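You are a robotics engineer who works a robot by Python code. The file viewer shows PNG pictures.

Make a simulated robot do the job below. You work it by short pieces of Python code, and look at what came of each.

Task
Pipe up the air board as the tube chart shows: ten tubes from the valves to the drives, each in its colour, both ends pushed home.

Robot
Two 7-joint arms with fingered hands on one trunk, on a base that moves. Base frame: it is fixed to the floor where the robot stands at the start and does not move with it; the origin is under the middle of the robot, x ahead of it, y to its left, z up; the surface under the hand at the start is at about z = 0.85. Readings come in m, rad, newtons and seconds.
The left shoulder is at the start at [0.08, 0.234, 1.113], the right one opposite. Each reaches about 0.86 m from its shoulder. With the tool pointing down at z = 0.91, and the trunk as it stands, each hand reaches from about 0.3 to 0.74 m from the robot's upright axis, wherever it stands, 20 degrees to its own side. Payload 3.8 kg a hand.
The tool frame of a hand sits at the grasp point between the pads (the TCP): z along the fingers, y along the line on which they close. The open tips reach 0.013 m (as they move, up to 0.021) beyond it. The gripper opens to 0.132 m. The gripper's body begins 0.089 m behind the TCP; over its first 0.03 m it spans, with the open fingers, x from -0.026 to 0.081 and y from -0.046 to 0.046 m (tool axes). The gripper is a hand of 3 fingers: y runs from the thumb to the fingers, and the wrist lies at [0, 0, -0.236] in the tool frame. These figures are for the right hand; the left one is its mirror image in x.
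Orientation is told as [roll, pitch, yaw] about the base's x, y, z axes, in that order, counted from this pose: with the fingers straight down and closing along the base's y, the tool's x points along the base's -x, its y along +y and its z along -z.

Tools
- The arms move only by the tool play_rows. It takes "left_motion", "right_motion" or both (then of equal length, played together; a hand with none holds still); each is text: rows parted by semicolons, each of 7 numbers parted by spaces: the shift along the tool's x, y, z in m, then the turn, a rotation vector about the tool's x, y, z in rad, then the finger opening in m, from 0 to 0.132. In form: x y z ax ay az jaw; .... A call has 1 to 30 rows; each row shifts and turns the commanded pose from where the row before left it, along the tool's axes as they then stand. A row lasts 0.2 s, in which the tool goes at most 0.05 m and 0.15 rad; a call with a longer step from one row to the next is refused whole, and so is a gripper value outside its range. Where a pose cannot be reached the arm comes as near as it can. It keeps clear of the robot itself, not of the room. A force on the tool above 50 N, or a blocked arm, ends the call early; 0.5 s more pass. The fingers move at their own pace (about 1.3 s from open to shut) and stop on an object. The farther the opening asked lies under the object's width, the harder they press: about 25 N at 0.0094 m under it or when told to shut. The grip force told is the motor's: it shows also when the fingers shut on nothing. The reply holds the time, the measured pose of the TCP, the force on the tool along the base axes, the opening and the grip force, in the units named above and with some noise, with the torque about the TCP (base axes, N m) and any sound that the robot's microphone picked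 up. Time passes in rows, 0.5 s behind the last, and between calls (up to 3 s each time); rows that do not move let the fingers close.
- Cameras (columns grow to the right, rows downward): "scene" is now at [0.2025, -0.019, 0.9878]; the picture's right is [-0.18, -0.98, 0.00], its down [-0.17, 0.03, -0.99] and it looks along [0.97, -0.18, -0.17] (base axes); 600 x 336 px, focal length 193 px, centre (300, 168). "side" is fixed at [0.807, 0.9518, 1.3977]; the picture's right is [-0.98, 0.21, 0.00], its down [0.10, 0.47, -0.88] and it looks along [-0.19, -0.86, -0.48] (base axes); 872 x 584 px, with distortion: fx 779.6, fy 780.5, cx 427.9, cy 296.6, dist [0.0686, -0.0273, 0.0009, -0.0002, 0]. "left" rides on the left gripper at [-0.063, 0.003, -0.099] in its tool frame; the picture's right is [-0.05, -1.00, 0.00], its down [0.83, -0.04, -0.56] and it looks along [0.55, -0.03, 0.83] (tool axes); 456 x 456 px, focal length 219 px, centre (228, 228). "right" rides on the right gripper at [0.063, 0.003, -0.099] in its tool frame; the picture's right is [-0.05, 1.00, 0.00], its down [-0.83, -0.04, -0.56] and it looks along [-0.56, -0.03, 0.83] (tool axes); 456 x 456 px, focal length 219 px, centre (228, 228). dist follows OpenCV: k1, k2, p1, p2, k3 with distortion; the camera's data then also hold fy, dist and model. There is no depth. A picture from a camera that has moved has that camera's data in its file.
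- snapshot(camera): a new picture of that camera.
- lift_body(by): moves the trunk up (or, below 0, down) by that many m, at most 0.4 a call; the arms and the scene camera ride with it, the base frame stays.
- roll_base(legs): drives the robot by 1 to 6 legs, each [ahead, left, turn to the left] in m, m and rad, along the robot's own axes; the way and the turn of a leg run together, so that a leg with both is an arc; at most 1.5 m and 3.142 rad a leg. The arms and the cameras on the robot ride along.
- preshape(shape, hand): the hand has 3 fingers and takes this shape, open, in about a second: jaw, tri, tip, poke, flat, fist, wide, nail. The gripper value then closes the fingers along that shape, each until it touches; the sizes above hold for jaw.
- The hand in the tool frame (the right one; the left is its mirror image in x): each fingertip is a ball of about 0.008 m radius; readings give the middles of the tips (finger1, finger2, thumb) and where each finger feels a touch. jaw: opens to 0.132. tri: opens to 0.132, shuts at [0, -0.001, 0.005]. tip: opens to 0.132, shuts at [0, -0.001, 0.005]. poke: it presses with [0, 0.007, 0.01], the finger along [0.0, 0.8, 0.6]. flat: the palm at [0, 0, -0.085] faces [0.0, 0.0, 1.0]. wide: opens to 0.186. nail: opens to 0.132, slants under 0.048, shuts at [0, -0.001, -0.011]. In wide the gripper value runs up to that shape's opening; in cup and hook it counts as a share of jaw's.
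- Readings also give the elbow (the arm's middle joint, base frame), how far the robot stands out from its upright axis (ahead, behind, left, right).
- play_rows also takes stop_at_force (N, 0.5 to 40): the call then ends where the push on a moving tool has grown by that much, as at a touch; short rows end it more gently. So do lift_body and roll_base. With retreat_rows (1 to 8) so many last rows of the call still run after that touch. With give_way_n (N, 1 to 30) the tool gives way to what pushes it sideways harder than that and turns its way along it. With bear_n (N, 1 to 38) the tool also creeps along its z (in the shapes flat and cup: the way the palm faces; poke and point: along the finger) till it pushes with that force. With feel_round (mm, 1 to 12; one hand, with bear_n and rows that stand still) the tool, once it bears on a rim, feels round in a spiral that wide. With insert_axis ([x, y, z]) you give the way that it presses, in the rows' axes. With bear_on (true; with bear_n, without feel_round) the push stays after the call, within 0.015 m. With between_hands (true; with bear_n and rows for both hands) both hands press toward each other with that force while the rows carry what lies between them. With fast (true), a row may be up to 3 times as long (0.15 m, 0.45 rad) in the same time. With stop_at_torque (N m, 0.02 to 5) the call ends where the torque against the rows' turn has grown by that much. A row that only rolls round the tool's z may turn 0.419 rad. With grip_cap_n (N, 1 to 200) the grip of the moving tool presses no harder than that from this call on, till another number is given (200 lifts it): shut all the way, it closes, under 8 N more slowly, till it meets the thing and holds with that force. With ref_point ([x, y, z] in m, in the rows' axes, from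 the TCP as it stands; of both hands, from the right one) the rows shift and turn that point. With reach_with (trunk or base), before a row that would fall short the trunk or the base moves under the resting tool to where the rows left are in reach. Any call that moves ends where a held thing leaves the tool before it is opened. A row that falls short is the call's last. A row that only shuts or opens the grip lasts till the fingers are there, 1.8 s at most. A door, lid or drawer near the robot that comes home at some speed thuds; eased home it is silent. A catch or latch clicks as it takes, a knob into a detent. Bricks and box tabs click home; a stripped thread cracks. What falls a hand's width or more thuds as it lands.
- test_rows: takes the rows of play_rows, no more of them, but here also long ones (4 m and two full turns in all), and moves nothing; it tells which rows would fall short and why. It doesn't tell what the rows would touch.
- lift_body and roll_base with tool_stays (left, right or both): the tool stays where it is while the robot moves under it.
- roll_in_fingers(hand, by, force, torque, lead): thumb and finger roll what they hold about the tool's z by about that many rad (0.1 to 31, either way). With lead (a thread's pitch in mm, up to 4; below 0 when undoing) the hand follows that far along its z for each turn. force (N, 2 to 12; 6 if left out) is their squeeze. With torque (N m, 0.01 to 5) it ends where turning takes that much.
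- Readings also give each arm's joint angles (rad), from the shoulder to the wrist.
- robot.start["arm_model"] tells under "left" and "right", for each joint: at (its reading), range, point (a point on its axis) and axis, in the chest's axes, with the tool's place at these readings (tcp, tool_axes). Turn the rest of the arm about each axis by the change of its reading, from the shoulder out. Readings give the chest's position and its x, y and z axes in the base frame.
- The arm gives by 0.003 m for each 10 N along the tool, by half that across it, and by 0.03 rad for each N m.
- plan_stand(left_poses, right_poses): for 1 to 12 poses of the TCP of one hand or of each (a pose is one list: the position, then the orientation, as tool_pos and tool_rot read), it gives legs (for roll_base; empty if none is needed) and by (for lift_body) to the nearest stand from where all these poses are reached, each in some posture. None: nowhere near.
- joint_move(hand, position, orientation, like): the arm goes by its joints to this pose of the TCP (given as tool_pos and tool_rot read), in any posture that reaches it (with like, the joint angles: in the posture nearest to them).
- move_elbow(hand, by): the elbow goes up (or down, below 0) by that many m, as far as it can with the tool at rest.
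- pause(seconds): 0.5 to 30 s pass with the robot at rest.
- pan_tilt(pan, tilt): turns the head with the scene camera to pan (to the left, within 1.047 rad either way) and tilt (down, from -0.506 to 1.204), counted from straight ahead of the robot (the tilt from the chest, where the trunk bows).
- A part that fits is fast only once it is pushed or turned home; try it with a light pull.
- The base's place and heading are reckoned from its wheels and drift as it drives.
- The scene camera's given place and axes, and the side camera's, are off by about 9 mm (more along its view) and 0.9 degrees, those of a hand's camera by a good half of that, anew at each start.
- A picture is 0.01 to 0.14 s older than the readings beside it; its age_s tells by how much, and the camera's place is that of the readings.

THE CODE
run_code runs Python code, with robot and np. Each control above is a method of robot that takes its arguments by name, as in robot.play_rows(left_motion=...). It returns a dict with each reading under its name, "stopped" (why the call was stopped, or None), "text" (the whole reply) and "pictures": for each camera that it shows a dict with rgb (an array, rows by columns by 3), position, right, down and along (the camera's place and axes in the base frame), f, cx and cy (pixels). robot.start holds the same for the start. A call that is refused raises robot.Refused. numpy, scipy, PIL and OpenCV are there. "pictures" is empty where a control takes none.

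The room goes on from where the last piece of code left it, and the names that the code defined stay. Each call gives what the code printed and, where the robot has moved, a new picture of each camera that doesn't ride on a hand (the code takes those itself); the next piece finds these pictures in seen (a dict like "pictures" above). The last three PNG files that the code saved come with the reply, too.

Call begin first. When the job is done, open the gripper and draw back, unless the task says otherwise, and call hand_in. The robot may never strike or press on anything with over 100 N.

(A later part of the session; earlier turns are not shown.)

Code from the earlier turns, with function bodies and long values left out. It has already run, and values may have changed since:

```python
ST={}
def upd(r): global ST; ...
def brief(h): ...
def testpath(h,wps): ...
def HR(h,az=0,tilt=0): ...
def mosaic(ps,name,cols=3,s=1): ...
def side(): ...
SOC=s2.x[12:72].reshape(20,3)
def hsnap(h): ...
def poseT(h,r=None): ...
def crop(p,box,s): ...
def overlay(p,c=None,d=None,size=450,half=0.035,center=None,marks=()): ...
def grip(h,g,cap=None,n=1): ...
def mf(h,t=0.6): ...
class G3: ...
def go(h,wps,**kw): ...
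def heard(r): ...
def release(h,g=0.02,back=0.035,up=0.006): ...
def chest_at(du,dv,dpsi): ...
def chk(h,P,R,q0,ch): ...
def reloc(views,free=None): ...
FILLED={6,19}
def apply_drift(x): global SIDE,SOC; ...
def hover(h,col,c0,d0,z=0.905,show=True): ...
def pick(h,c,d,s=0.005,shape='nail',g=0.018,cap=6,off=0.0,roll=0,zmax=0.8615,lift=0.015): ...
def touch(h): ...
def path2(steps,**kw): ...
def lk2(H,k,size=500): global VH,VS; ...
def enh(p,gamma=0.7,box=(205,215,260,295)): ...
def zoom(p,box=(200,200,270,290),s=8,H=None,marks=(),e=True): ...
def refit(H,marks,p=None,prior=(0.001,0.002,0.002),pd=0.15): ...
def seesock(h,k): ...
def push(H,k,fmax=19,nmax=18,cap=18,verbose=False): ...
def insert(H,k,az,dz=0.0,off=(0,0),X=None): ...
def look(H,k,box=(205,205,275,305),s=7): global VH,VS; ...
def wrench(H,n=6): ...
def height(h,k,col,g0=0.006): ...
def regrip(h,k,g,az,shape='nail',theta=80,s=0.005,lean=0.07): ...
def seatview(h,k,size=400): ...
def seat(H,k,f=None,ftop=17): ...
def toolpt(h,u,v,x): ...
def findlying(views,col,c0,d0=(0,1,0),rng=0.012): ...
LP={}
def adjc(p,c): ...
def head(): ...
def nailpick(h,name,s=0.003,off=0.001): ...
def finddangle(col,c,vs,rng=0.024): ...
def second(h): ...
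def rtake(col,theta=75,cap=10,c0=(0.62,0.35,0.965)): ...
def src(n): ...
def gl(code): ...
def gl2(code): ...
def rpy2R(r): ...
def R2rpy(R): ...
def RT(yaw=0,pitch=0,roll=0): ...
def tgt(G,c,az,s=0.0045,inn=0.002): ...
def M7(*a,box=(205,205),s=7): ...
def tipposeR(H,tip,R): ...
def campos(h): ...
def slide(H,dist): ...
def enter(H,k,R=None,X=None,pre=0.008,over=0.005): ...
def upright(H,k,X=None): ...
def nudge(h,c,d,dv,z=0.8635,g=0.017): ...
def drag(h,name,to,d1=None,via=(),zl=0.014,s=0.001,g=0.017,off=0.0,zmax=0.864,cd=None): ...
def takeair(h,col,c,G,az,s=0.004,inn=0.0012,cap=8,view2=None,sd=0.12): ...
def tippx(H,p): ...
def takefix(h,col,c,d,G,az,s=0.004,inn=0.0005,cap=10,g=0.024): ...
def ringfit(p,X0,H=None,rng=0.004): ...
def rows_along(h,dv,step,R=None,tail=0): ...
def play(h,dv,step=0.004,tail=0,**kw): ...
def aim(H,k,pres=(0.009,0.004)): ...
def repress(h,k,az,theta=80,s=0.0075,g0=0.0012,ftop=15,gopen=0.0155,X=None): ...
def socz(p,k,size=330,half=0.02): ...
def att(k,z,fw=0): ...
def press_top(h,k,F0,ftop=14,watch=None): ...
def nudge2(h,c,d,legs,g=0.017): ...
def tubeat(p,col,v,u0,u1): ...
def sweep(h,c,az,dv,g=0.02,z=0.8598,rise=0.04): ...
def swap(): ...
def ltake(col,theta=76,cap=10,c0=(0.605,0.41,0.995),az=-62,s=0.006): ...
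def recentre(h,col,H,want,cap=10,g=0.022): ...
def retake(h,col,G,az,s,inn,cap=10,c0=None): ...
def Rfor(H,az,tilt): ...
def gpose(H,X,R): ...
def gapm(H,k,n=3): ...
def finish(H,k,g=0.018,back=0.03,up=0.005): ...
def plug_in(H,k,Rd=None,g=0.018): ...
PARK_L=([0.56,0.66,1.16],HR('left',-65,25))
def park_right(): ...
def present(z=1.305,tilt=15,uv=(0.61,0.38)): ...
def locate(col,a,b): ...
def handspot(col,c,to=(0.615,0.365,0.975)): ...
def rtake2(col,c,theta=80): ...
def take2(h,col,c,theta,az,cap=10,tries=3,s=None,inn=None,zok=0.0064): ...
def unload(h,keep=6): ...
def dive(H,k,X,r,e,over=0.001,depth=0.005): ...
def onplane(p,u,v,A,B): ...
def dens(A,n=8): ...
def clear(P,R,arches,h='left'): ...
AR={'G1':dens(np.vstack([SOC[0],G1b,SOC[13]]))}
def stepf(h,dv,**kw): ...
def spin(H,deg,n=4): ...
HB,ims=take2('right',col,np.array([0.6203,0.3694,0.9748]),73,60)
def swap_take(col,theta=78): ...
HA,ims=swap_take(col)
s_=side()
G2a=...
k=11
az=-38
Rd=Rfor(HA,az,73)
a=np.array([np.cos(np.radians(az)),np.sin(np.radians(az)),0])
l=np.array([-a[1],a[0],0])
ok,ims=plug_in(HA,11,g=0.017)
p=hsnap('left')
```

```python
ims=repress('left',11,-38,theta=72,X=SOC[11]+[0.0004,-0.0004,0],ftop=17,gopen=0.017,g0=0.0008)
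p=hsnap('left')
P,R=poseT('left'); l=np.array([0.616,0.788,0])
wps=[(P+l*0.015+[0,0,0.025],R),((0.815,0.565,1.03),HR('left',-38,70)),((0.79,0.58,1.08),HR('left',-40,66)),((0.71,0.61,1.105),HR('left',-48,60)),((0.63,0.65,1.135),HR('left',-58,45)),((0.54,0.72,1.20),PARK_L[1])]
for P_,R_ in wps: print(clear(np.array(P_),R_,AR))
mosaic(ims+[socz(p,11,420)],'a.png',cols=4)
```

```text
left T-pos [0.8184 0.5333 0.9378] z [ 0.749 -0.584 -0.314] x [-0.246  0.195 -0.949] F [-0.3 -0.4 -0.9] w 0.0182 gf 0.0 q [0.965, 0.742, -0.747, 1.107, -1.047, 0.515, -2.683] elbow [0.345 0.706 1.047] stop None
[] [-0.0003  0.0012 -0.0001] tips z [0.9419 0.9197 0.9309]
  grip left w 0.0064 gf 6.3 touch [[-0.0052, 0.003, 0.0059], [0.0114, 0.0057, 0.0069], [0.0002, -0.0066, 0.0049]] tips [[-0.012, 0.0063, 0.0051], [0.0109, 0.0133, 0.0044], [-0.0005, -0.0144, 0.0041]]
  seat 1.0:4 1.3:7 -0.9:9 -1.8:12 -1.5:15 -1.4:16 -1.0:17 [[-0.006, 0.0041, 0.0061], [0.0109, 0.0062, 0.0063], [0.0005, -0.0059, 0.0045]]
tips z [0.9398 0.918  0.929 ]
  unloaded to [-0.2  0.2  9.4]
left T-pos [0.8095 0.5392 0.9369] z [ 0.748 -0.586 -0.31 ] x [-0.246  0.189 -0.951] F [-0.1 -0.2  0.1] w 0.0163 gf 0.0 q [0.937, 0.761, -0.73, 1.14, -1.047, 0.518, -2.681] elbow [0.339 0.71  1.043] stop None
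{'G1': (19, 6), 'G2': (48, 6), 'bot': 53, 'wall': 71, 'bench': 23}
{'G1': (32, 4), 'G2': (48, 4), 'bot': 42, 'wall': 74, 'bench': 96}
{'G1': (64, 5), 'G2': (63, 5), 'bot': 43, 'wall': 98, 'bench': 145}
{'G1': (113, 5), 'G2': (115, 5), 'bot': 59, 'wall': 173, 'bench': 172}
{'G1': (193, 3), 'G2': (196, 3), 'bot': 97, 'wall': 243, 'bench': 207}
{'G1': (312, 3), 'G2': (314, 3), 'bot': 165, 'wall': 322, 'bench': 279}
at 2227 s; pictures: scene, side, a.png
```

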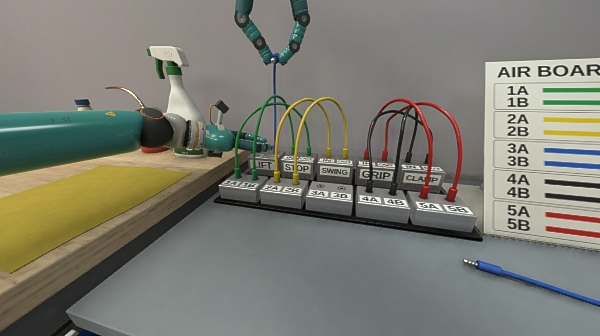

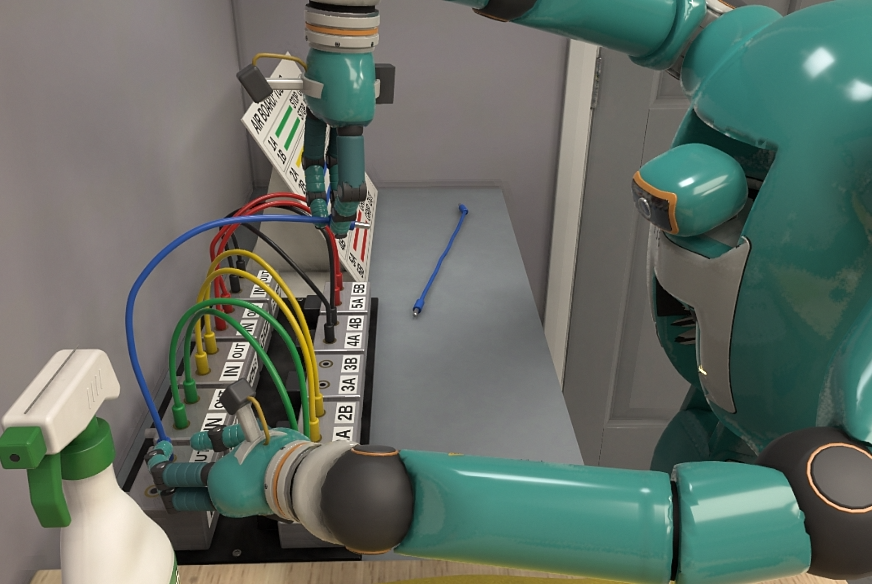

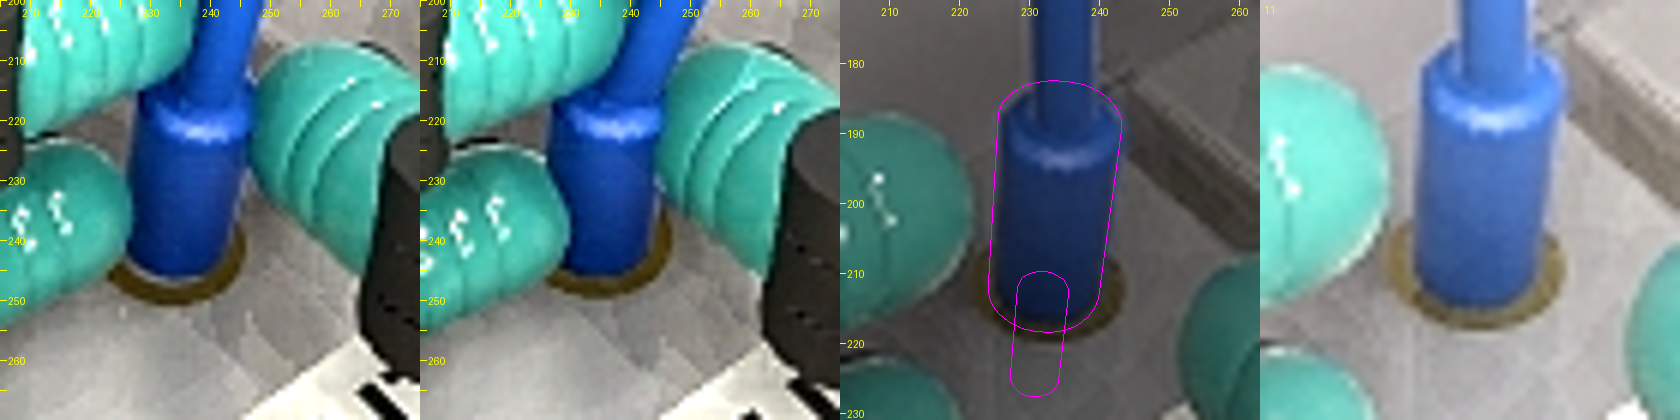

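```python
r=go('left',wps,step=0.015,astep=0.07)
print(touch('right')); VH=hsnap('right'); c,d=HB.world(); s_=side()
mosaic([zoom(VH,(205,195,275,285),6,H=HB),overlay(s_,c,d,420,0.035)]+[socz(s_,k,420) for k in (11,12)],'a.png',cols=4)
```

```text
left T-pos [0.5395 0.7214 1.1999] z [ 0.181 -0.386 -0.905] x [-0.382  0.82  -0.426] F [ 0.1 -0.1  0.4] w 0.0163 gf 0.0 q [1.463, 1.499, -0.78, 1.36, -1.068, 1.815, -2.491] elbow [0.23  0.801 1.271] stop None
[[0.0066, 0.0072, 0.0048], [-0.0112, 0.0065, 0.0046], [-0.0015, -0.0045, 0.0041]]
at 2235 s; pictures: scene, side, a.png
```

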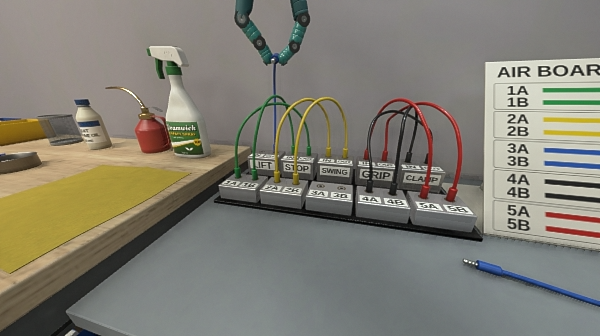

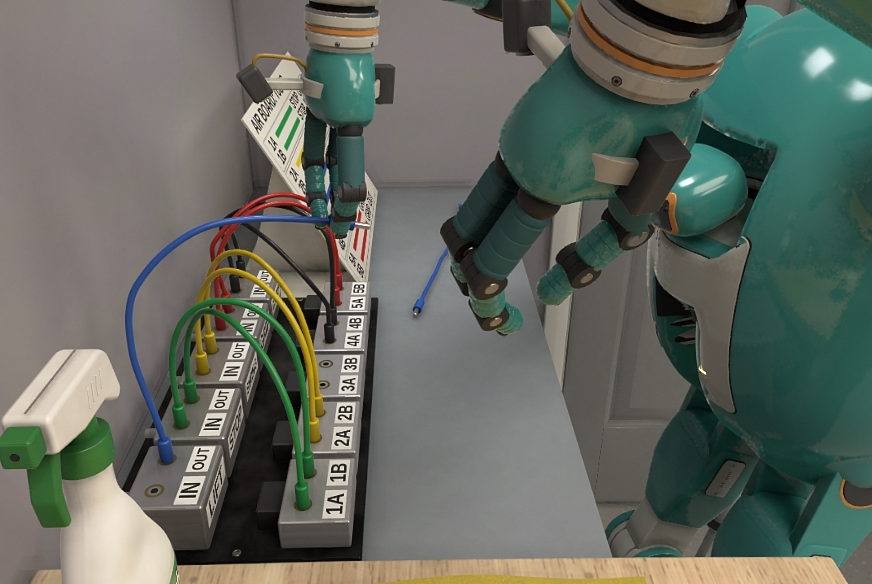

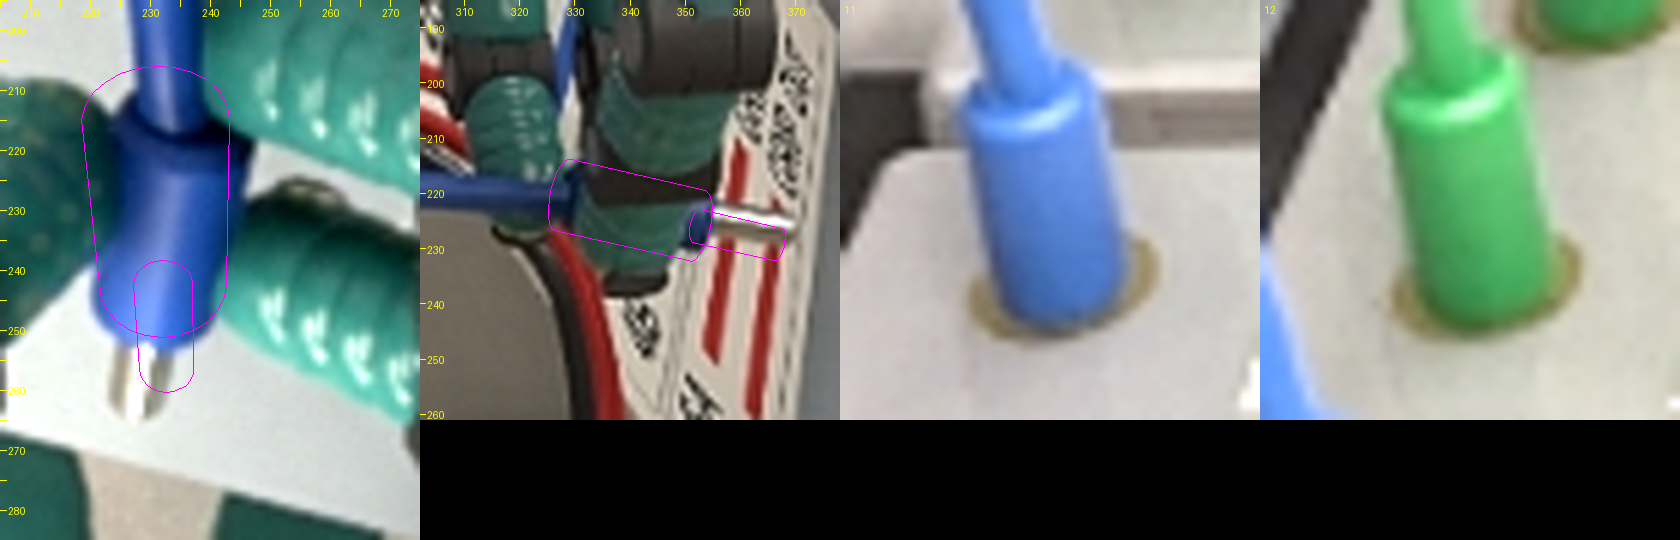

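```python
refit(HB,M7(('s',115,130),('s',255,140),('s',92,295),('s',218,310),('s',150,352),('p',108,390),('p',164,390),('p',135,423),box=(205,195),s=6))
k=5; az=-10; a=np.array([np.cos(np.radians(az)),np.sin(np.radians(az)),0]); Rd=Rfor(HB,az,79); print(Rd@HB.d)
wps=[((0.68,0.385,1.10),HR('right',28,12)),((0.68,0.345,1.05),Rfor(HB,18,35)),((0.685,0.33,0.99),Rfor(HB,4,60)),tipposeR(HB,SOC[k]-a*0.007+[0,0,0.016],Rd)]
print(testpath('right',wps+[tipposeR(HB,SOC[k]-a*0.002+[0,0,-0.018],Rd)])[:200])
for wp in wps[:3]:
    r=go('right',[wp],step=0.01,astep=0.06); print(mf('right'),touch('right'))
    if r is None or r['stopped']: break
look(HB,k)
```

```text
held c [-0.0045  0.0009  0.0055] d [-0.9729 -0.1585  0.1683] res [ 0.5  0.5  0.2  0.8 -1.1 -0.8 -1.  -0.7  0.2  0.3  0.3 -0.4  0. ]
[-0.0225  0.004  -0.9997]
every row is in reach
right fingertips at the last pose, as now bent (base frame): [[0.761, 0.168, 0.917], [0.755, 0.164, 0.894], [0.764, 0.187, 0.902]]
right T-pos [0.6804 0.3838 1.0987] z [ 0.181  0.093 -0.979] x [0.864 0.461 0.204] F [ 0.9 -0.3 -0.6] w 0.0051 gf 9.7 q [1.904, 0.553, -1.283, 1.283, -1.484, 1.552, -0.721] elbow [0.545 0.08  1.29 ] stop None
[ 0.2801 -0.2175 -0.44  ] [[0.0054, 0.0065, 0.0046], [-0.0108, 0.0054, 0.0052], [0.0001, -0.0051, 0.0044]]
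right T-pos [0.6801 0.3447 1.0498] z [ 0.55   0.181 -0.816] x [0.716 0.4   0.572] F [ 0.  -0.7 -0.5] w 0.0051 gf 9.9 q [1.808, 0.771, -1.408, 1.883, -1.99, 1.342, -0.265] elbow [0.548 0.004 1.274] stop None
[ 0.8163  0.2004 -0.36  ] [[0.0054, 0.0071, 0.0054], [-0.0109, 0.0056, 0.0048], [-0.0012, -0.0049, 0.0039]]
right T-pos [0.6852 0.3299 0.9892] z [ 0.862  0.058 -0.503] x [0.484 0.194 0.853] F [ 1.4 -0.3 -0.7] w 0.005 gf 10.4 q [1.702, 0.592, -1.651, 2.007, -2.613, 1.646, 0.316] elbow [0.562 0.048 1.217] stop None
[ 0.6795 -0.1243 -0.41  ] [[0.006, 0.0077, 0.0054], [-0.0111, 0.006, 0.0054], [-0.0011, -0.0051, 0.0033]]
[[0.006, 0.0077, 0.0054], [-0.0111, 0.006, 0.0054], [-0.0011, -0.0051, 0.0033]]
at 2242 s; pictures: scene, side, a.png
```

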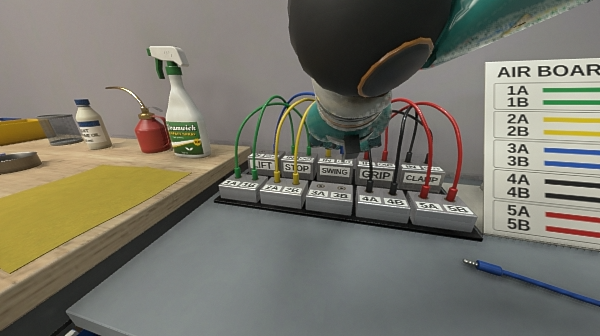

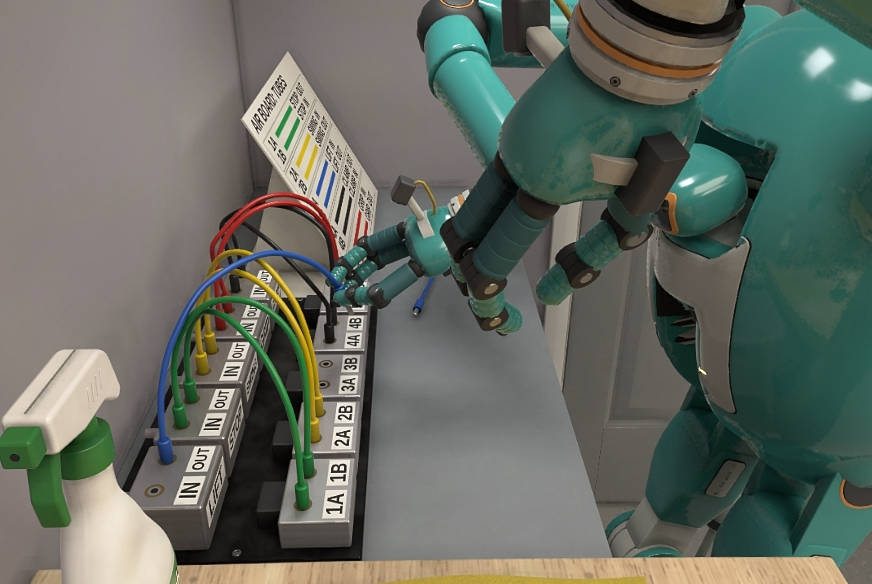

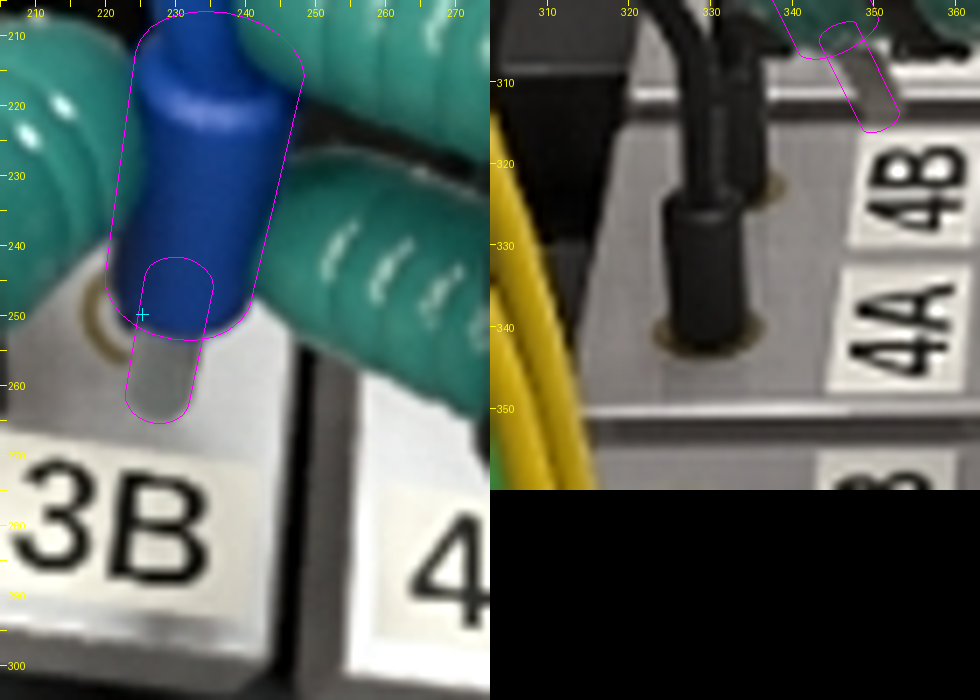

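```python
r=go('right',[wps[3]],step=0.005,astep=0.04); print(mf('right'),touch('right')); upd(robot.pause(seconds=0.8)); look(HB,k)
```

```text
right T-pos [0.6996 0.3318 0.9394] z [ 0.967 -0.17  -0.189] x [0.21  0.118 0.97 ] F [0.9 0.8 1.5] w 0.005 gf 10.2 q [1.798, 0.187, -2.072, 1.655, -2.559, 1.82, 0.792] elbow [0.53  0.172 1.201] stop None
[0.8562 0.1065 1.    ] [[0.0059, 0.0069, 0.0048], [-0.0111, 0.0062, 0.0046], [-0.0013, -0.0051, 0.0036]]
[[0.0063, 0.0069, 0.0045], [-0.0112, 0.006, 0.0055], [-0.001, -0.0054, 0.0035]]
at 2247 s; pictures: scene, side, a.png
```

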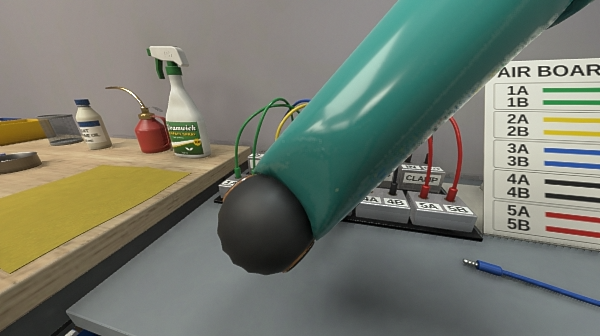

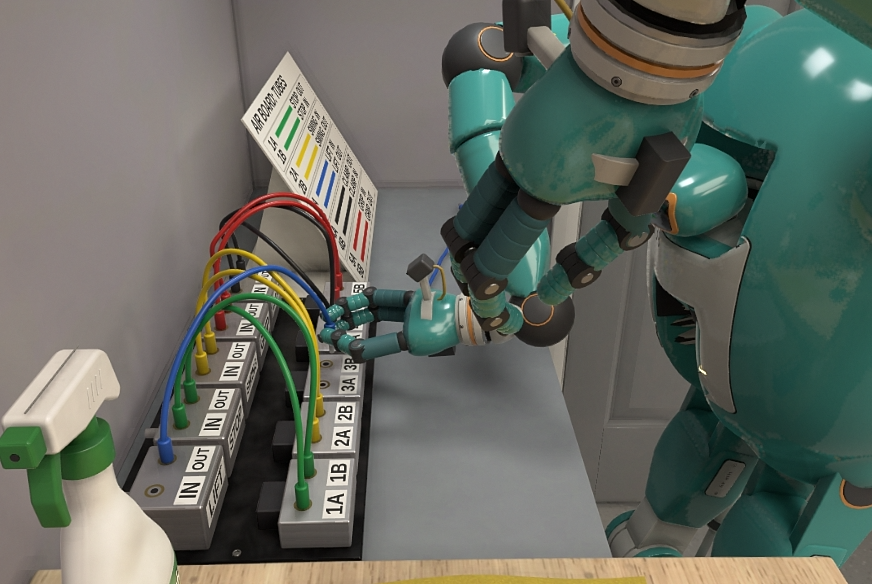

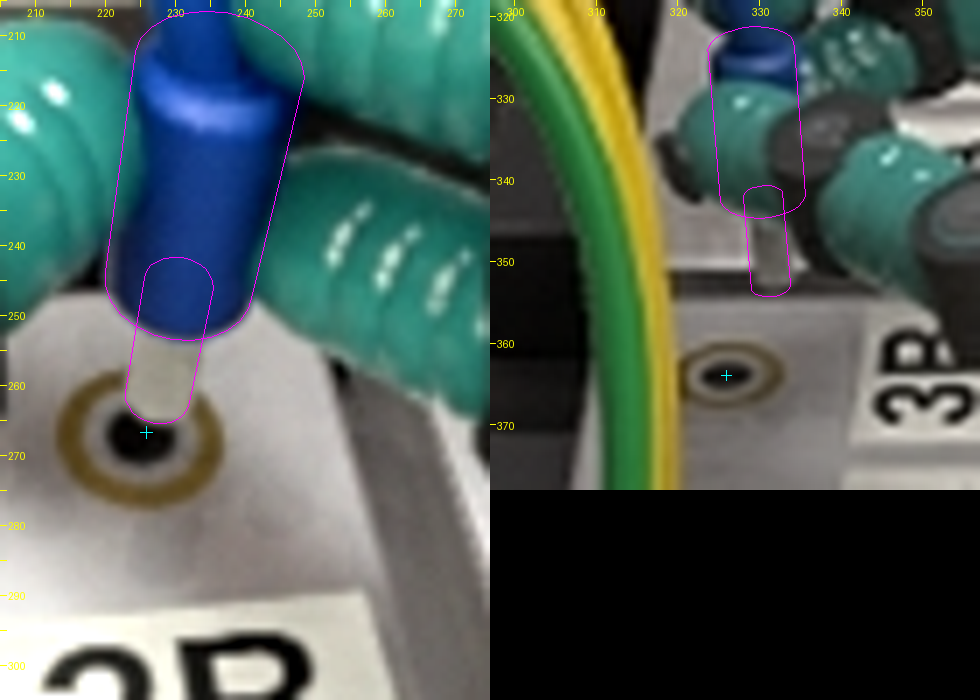

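```python
ok,ims=plug_in(HB,5,g=0.017); print(ok,FILLED,brief('right')); s_=side(); mosaic(ims+[socz(hsnap('right'),5,420),socz(s_,11,420),socz(s_,12,420),socz(s_,13,420)],'a.png',cols=4)
```

```text
ring 0.29 off [-0.0004  0.0006] along 0.0183 across [-0.0028  0.0018 -0.0024]
  ring 0.31 off [0.0006 0.0008] along 0.0070 across [-0.     -0.0002  0.    ]
  ring 0.31 off [-0.     -0.0002] along 0.0023 across [ 0.0005 -0.0001  0.0004]
  dive: touched False gap 0.0111 [0.8 1.1 2.5]
   ['heard: snap']
  push (gap mm:N) 9.9:5 6.8:4 6.1:8 4.8:9 3.0:13 -0.4:10 [ 0.5  0.4 10.2] [[0.0067, 0.0069, 0.0046], [-0.0111, 0.0061, 0.0055], [-0.0011, -0.0048, 0.0041]]
  seat -1.0:13 -0.8:15 [[0.007, 0.0075, 0.0038], [-0.0117, 0.0063, 0.0052], [-0.0011, -0.0039, 0.0041]]
  tips z [0.9195 0.8955 0.9053]
  unloaded to [-0.2  0.   6.6]
right T-pos [0.6799 0.3354 0.9155] z [ 0.966 -0.171 -0.193] x [0.215 0.123 0.969] F [ 1.  -0.6  0.8] w 0.0168 gf 0.0 q [1.838, 0.073, -2.176, 1.628, -2.44, 1.789, 0.915] elbow [0.516 0.204 1.199] stop None
True {0, 1, 2, 3, 5, 6, 7, 8, 9, 11, 12, 13, 14, 15, 16, 17, 18, 19} right T-pos [0.6799 0.3354 0.9155] z [ 0.966 -0.171 -0.193] x [0.215 0.123 0.969] F [ 1.  -0.6  0.8] w 0.0168 gf 0.0 q [1.838, 0.073, -2.176, 1.628, -2.44, 1.789, 0.915] elbow [0.516 0.204 1.199] stop None
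at 2267 s; pictures: scene, side, a.png
```

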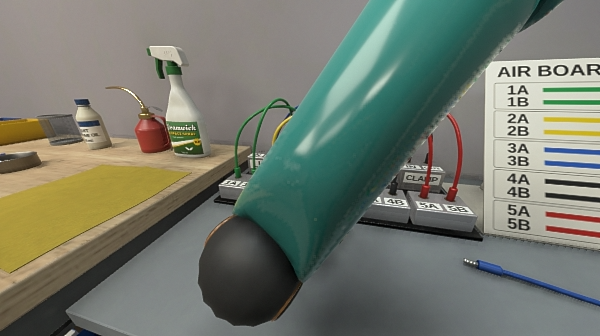

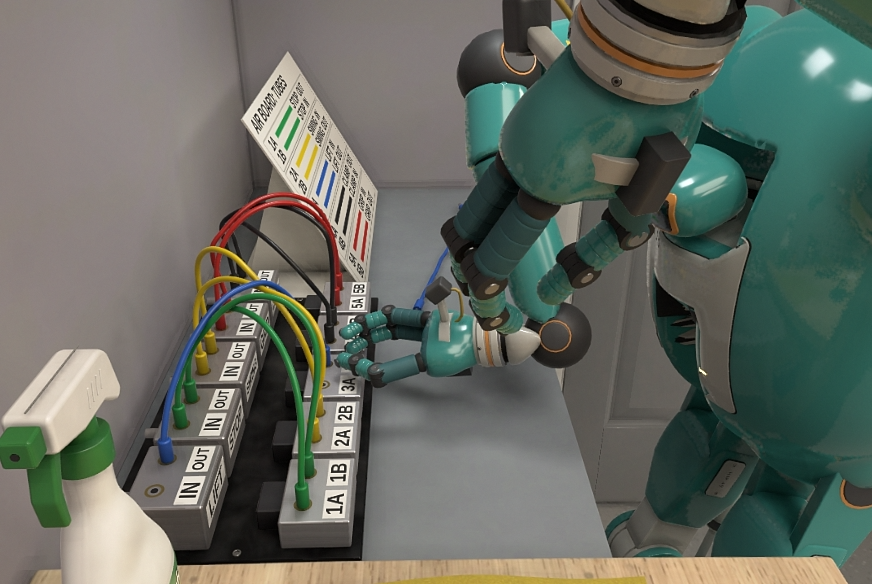

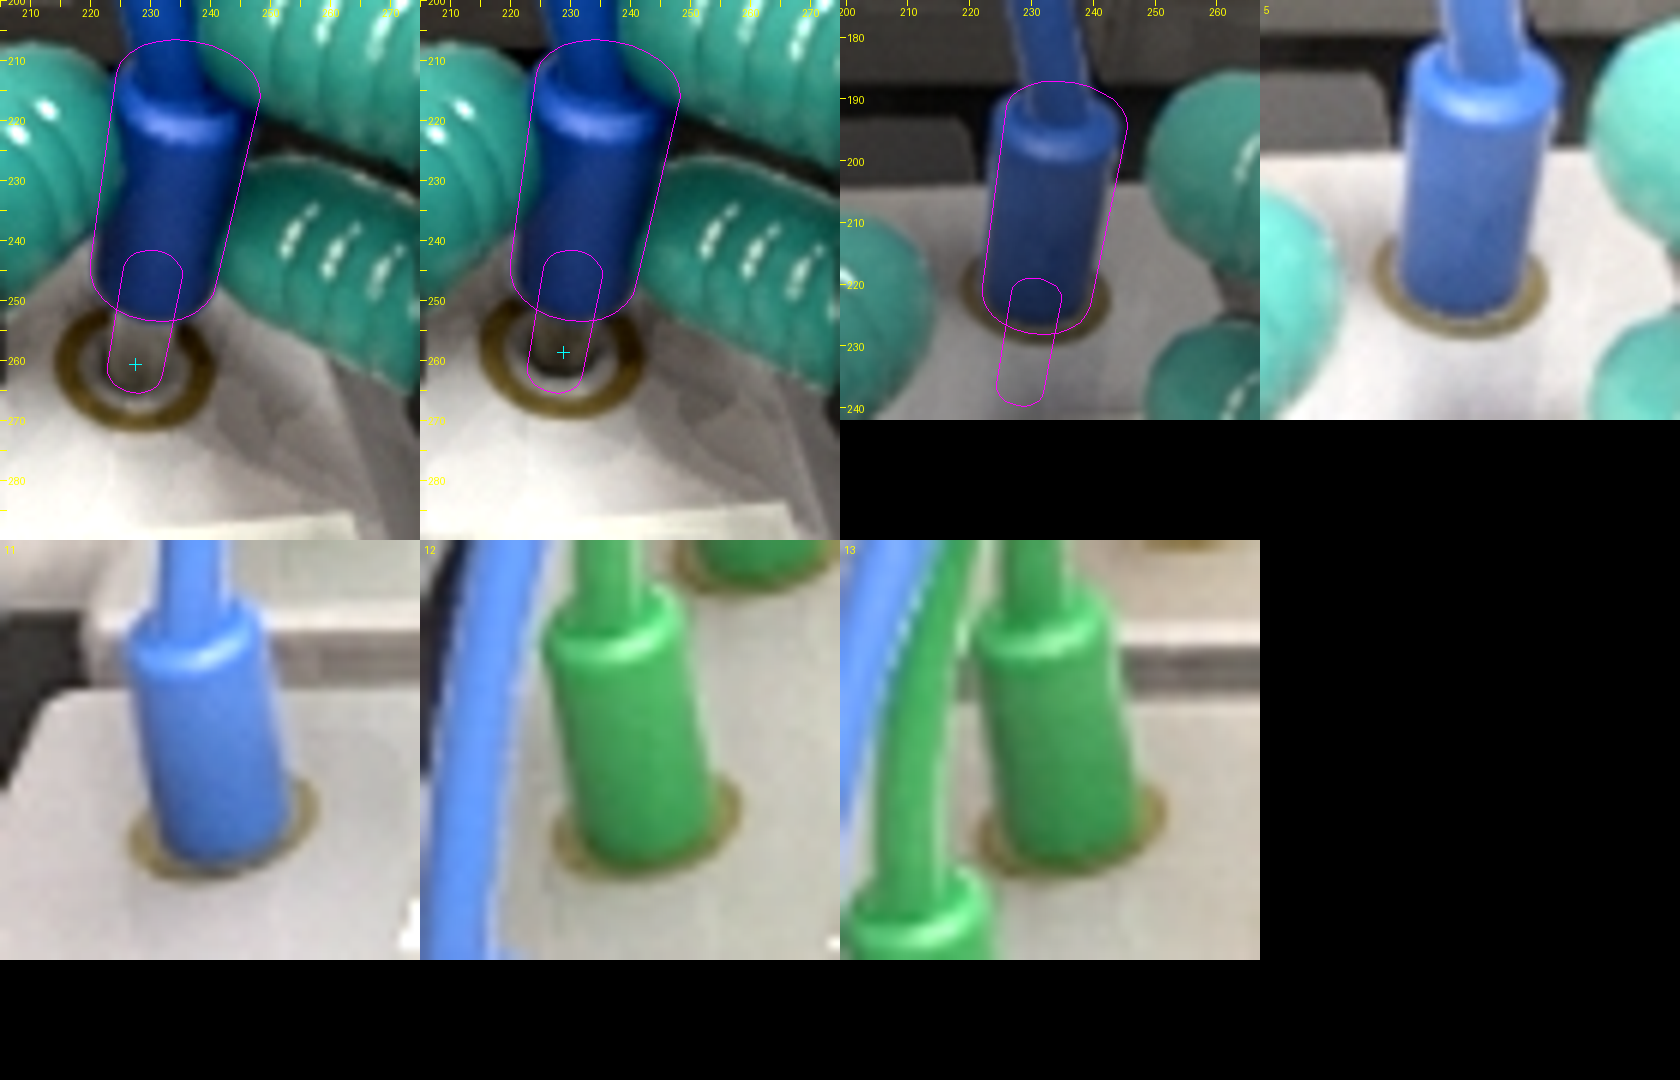

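```python
ims=repress('right',5,-10,theta=79,X=SOC[5]+[0.0,0.0002,0],ftop=16,gopen=0.016,g0=0.001)
p0=hsnap('right'); s0=side(); upd(robot.pause(seconds=30)); p1=hsnap('right'); s1=side(); print(heard(ST))
mosaic(ims[:2]+[socz(p0,5,420),socz(p1,5,420),socz(s0,11,420),socz(s1,11,420),socz(s0,5,420),socz(s1,5,420)],'a.png',cols=4)
```

```text
right T-pos [0.6862 0.3312 0.9156] z [ 0.968 -0.17  -0.186] x [ 0.183 -0.033  0.983] F [ 0.1  0.2 -0.1] w 0.0168 gf 0.0 q [1.85, 0.075, -2.199, 1.628, -2.436, 1.772, 1.089] elbow [0.514 0.204 1.202] stop None
[] [ 0.0008  0.0005 -0.0012] tips z [0.924  0.8998 0.9116]
  grip right w 0.008 gf 5.9 touch [None, [-0.0111, 0.0049, 0.0067], [-0.0001, -0.0078, 0.0035]] tips [[0.0116, 0.006, 0.0048], [-0.012, 0.0115, 0.005], [0.0003, -0.0153, 0.0045]]
  seat -1.6:5 -1.5:10 -1.7:14 -1.8:15 -1.5:16 [[0.0042, 0.0038, 0.005], [-0.0113, 0.0057, 0.0075], [-0.0005, -0.0069, 0.0034]]
tips z [0.9217 0.8979 0.9097]
  unloaded to [0.6 1.1 7.2]
right T-pos [0.675  0.3319 0.9188] z [ 0.966 -0.171 -0.192] x [ 0.19  -0.029  0.981] F [-0.5  1.4  0.1] w 0.016 gf 0.1 q [1.857, 0.073, -2.183, 1.658, -2.423, 1.799, 1.091] elbow [0.513 0.205 1.204] stop None
[]
at 2312 s; pictures: scene, side, a.png
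```

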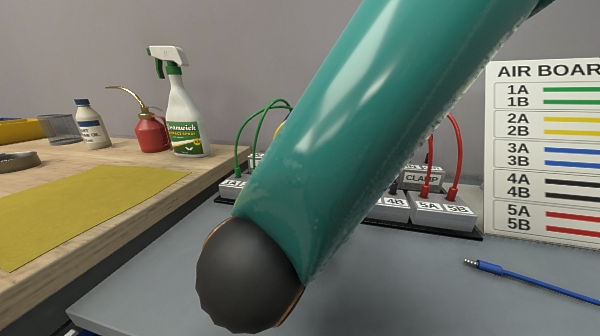

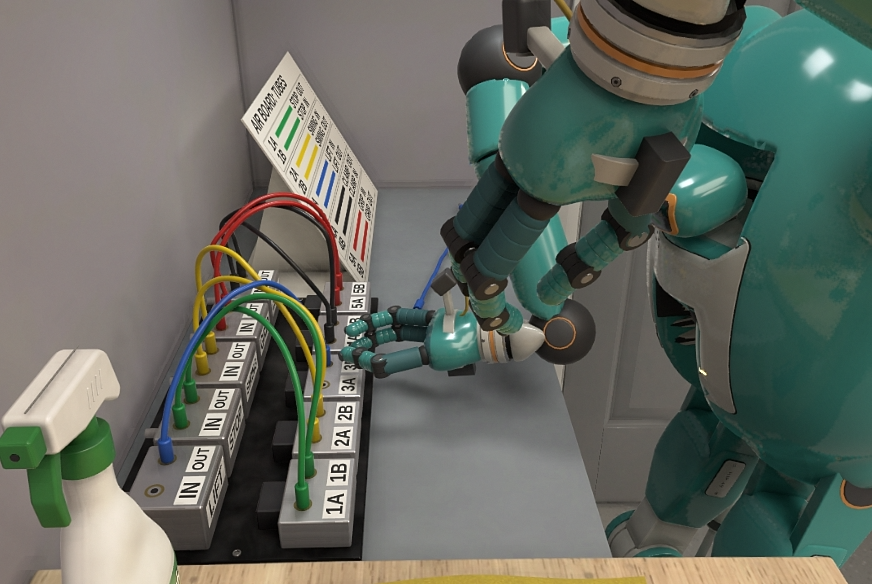

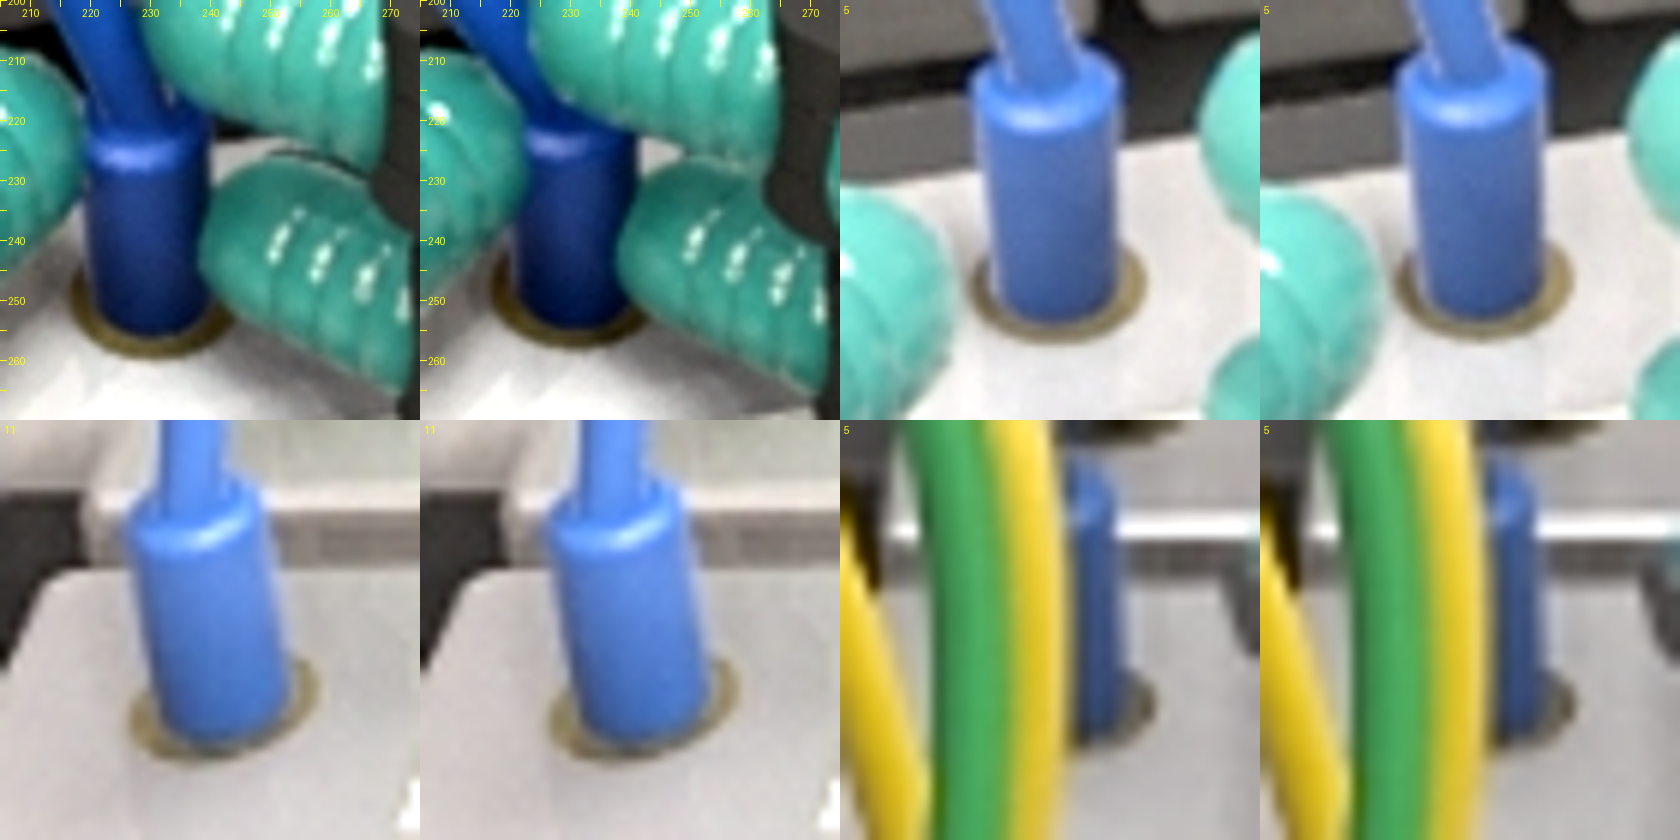

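```python
r=go('right',[((0.655,0.32,0.945),HR('right',-8,70))],step=0.015)
park_right()
LP['blue2']=('blue',np.array([0.6035,0.126,0.856]),np.array([0.21,0.977,0]))
r=go('left',[PARK_L,((0.56,0.45,1.07),HR('left',-85,5)),((0.57,0.20,0.98),HR('left',-98,0))])
print(testpath('left',[((0.601,0.114,0.9),HR('left',-102,0)),((0.603,0.123,0.838),HR('left',-102,0))])[:200])
ok,ims=nailpick('left','blue2'); print(ok); mosaic(ims,'a.png')
```

```text
right T-pos [0.6546 0.3196 0.9446] z [ 0.931 -0.124 -0.345] x [ 0.341 -0.05   0.939] F [ 0.5 -0.1  0.7] w 0.016 gf 0.1 q [1.953, 0.223, -2.086, 1.894, -2.372, 1.735, 1.075] elbow [0.524 0.174 1.253] stop None
right T-pos [ 0.5605 -0.1095  1.1778] z [ 0.407  0.113 -0.906] x [0.876 0.233 0.423] F [-0.   0.1 -0.9] w 0.016 gf 0.1 q [2.231, 2.213, -1.578, 2.169, -1.279, 1.569, -1.199] elbow [ 0.238 -0.28   1.265] stop None
left T-pos [0.57   0.1996 0.9787] z [-0.001  0.002 -1.   ] x [0.138 0.99  0.002] F [ 1.3 -0.2 -1. ] w 0.0163 gf 0.1 q [1.745, 0.182, -1.234, 1.351, -1.573, 1.611, -1.96] elbow [0.467 0.477 1.2  ] stop None
every row is in reach
left fingertips at the last pose, as now bent (base frame): [[0.626, -0.02, 0.834], [0.635, 0.002, 0.834], [0.599, 0.005, 0.835]]
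  grip left w 0.0262 gf 0.1 touch None tips [[-0.0121, 0.0209, -0.0108], [0.0127, 0.0203, -0.0116], [-0.0004, -0.0227, -0.0119]]
left T-pos [0.6012 0.1137 0.8919] z [ 0.001  0.007 -1.   ] x [0.211 0.978 0.007] F [-0.2  0.8 -0.6] w 0.0262 gf 0.0 q [1.737, -0.23, -1.319, 0.705, -1.634, 1.47, -2.283] elbow [0.432 0.357 1.162] stop None
plug [0.6035 0.1278 0.856 ] [0.2063 0.9785 0.    ] [0.49]
  above: err [0.0001 0.0015]
  down True tips z [0.857  0.8575 0.8576] [[-0.012, 0.0172, -0.0019], None, None]
  shut 0.0087 5.8 [[-0.0077, 0.0077, -0.0087], [0.0114, 0.0074, -0.0096], [0.0008, -0.0073, -0.0097]] [0.8576 0.8559 0.8571]
  lifted 0.0071 4.1 [[-0.0077, 0.0068, -0.0094], [0.0122, 0.005, -0.0105], [0.002, -0.0054, -0.01]]
  grip left w 0.0064 gf 10.1 touch [[-0.009, 0.0062, -0.0094], [0.0107, 0.005, -0.0098], [0.0017, -0.0056, -0.01]] tips [[-0.0118, 0.0089, -0.0109], [0.012, 0.0107, -0.0103], [-0.0001, -0.0116, -0.0114]]
True
at 2338 s; pictures: scene, side, a.png
```

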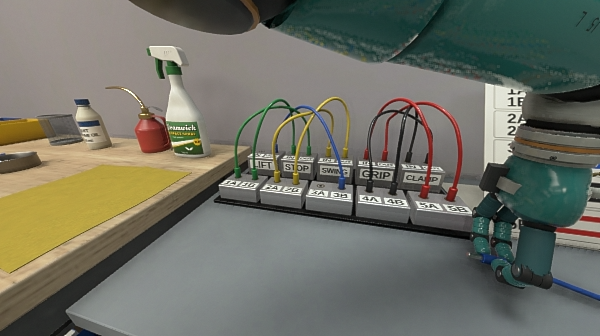

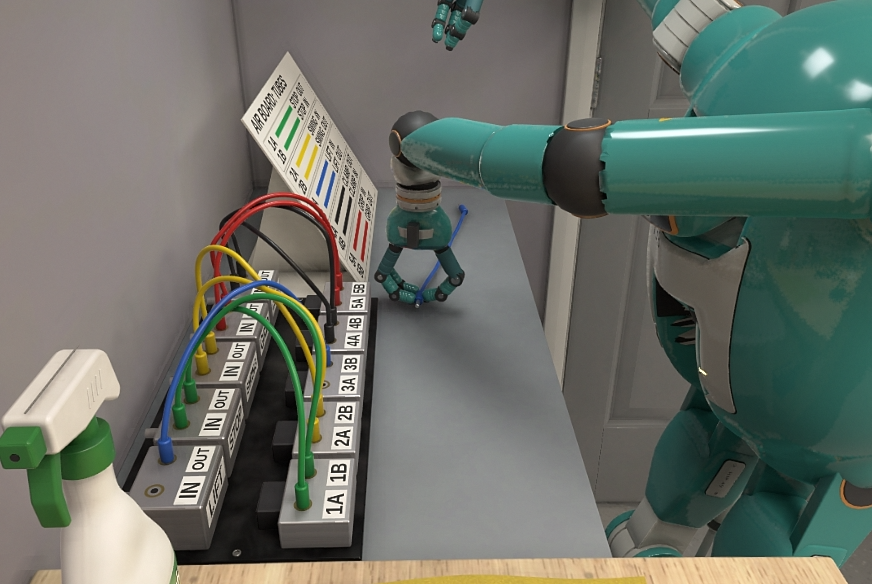

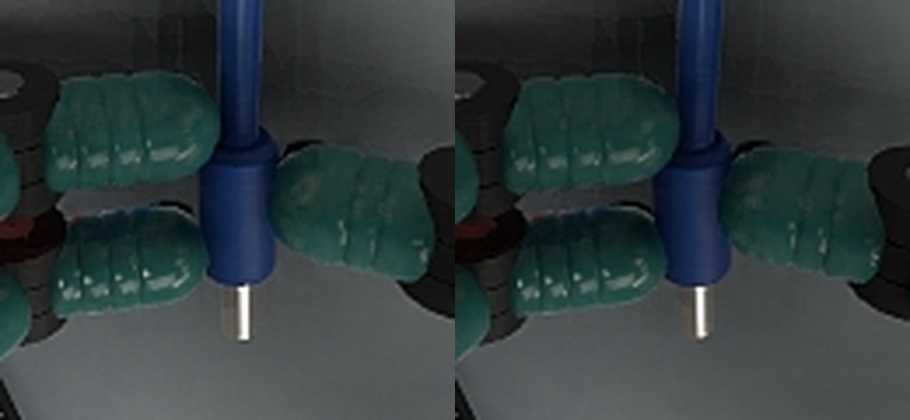

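```python
grip('left',0,14,5)
P,R=poseT('left')
for wp in [(P+[-0.01,0.02,0.04],R),((0.57,0.26,0.97),HR('left',-92,0)),((0.57,0.38,1.08),HR('left',-85,0)),((0.575,0.47,1.19),HR('left',-80,8)),((0.595,0.50,1.275),HR('left',-80,15))]:
    r=go('left',[wp],step=0.016)
    if r is None or r['stopped']: break
print(touch('left')); upd(robot.pause(seconds=4))
col='blue'; P,R=poseT('left'); c,scs=finddangle(col,P-np.array([-0.0246,0.1327,0.297]),[side(),head()],rng=0.03)
mosaic([overlay(p,c,np.array([0,0,-1.]),400,0.06) for p in (side(),head())],'a.png')
```

```text
grip left w 0.0064 gf 10.3 touch [[-0.0083, 0.0054, -0.0093], [0.0112, 0.0052, -0.0103], [0.0008, -0.0062, -0.0093]] tips [[-0.0118, 0.0089, -0.0109], [0.012, 0.0107, -0.0103], [-0.0001, -0.0116, -0.0114]]
left T-pos [0.5905 0.1448 0.9003] z [-0.002  0.002 -1.   ] x [0.208 0.978 0.001] F [ 0.2 -0.2 -0.1] w 0.0064 gf 9.5 q [1.707, -0.068, -1.333, 0.984, -1.63, 1.482, -2.166] elbow [0.453 0.406 1.165] stop None
left T-pos [0.5715 0.2597 0.97  ] z [-0.004 -0.001 -1.   ] x [ 0.033  0.999 -0.002] F [-0.4  0.6 -0.3] w 0.0064 gf 10.1 q [1.695, 0.361, -1.264, 1.524, -1.555, 1.58, -1.869] elbow [0.465 0.54  1.202] stop None
left T-pos [0.5701 0.3807 1.0792] z [ 0.003  0.002 -1.   ] x [-0.089  0.996  0.002] F [ 0.2  0.6 -0.5] w 0.0064 gf 10.0 q [1.754, 0.719, -1.121, 1.689, -1.382, 1.744, -1.878] elbow [0.429 0.64  1.261] stop None
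left T-pos [0.5739 0.4706 1.192 ] z [ 0.025 -0.138 -0.99 ] x [-0.167  0.976 -0.14 ] F [ 0.5 -0.1 -0.1] w 0.0064 gf 10.2 q [1.871, 1.0, -1.079, 1.574, -1.157, 1.794, -2.07] elbow [0.372 0.701 1.316] stop None
left T-pos [0.5961 0.4986 1.2736] z [ 0.047 -0.249 -0.967] x [-0.169  0.952 -0.253] F [ 0.3  0.1 -0.2] w 0.0052 gf 9.7 q [2.04, 1.016, -1.143, 1.265, -1.04, 1.869, -2.267] elbow [0.362 0.684 1.354] stop None
[[-0.0067, 0.0026, -0.006], [0.0086, 0.0042, -0.0089], [0.0032, -0.005, -0.0079]]
dangling [0.6386 0.3361 0.9879] [0.23, 0.16]
at 2353 s; pictures: scene, side, a.png
```

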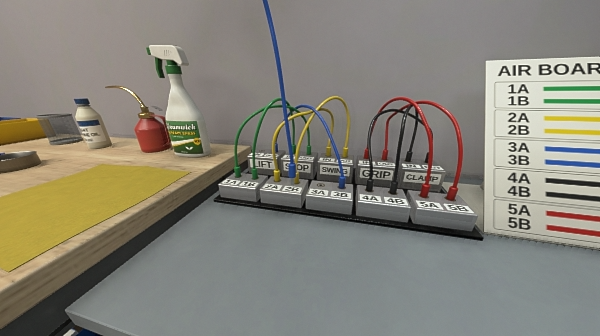

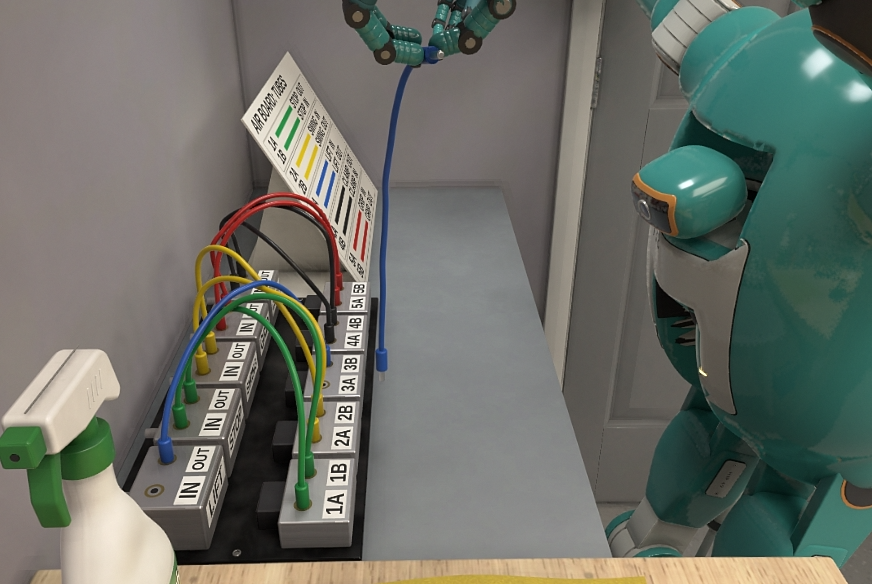

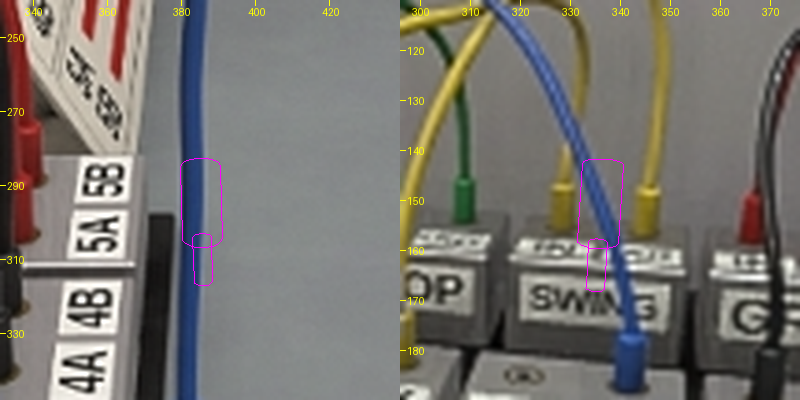

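```python
p=hsnap('left'); print(touch('left'),ST['left_grip_width'],ST['left_grasp_force'],ST['left_fingertips'])
c=locate(col,(382,359),(292,170))
mosaic([crop(p,(150,150,320,320),3),crop(side(),(340,0,520,120),4)],'a.png')
```

```text
[[-0.0072, 0.0032, -0.0047], [0.008, 0.0049, -0.0092], [0.004, -0.0046, -0.0074]] 0.0052 9.9 [[-0.0122, 0.0079, -0.0124], [0.0126, 0.0101, -0.0117], [-0.0001, -0.0116, -0.0114]]
dangling [0.6399 0.4065 0.9488] [0.54, 0.51]
at 2353 s; pictures: a.png
```

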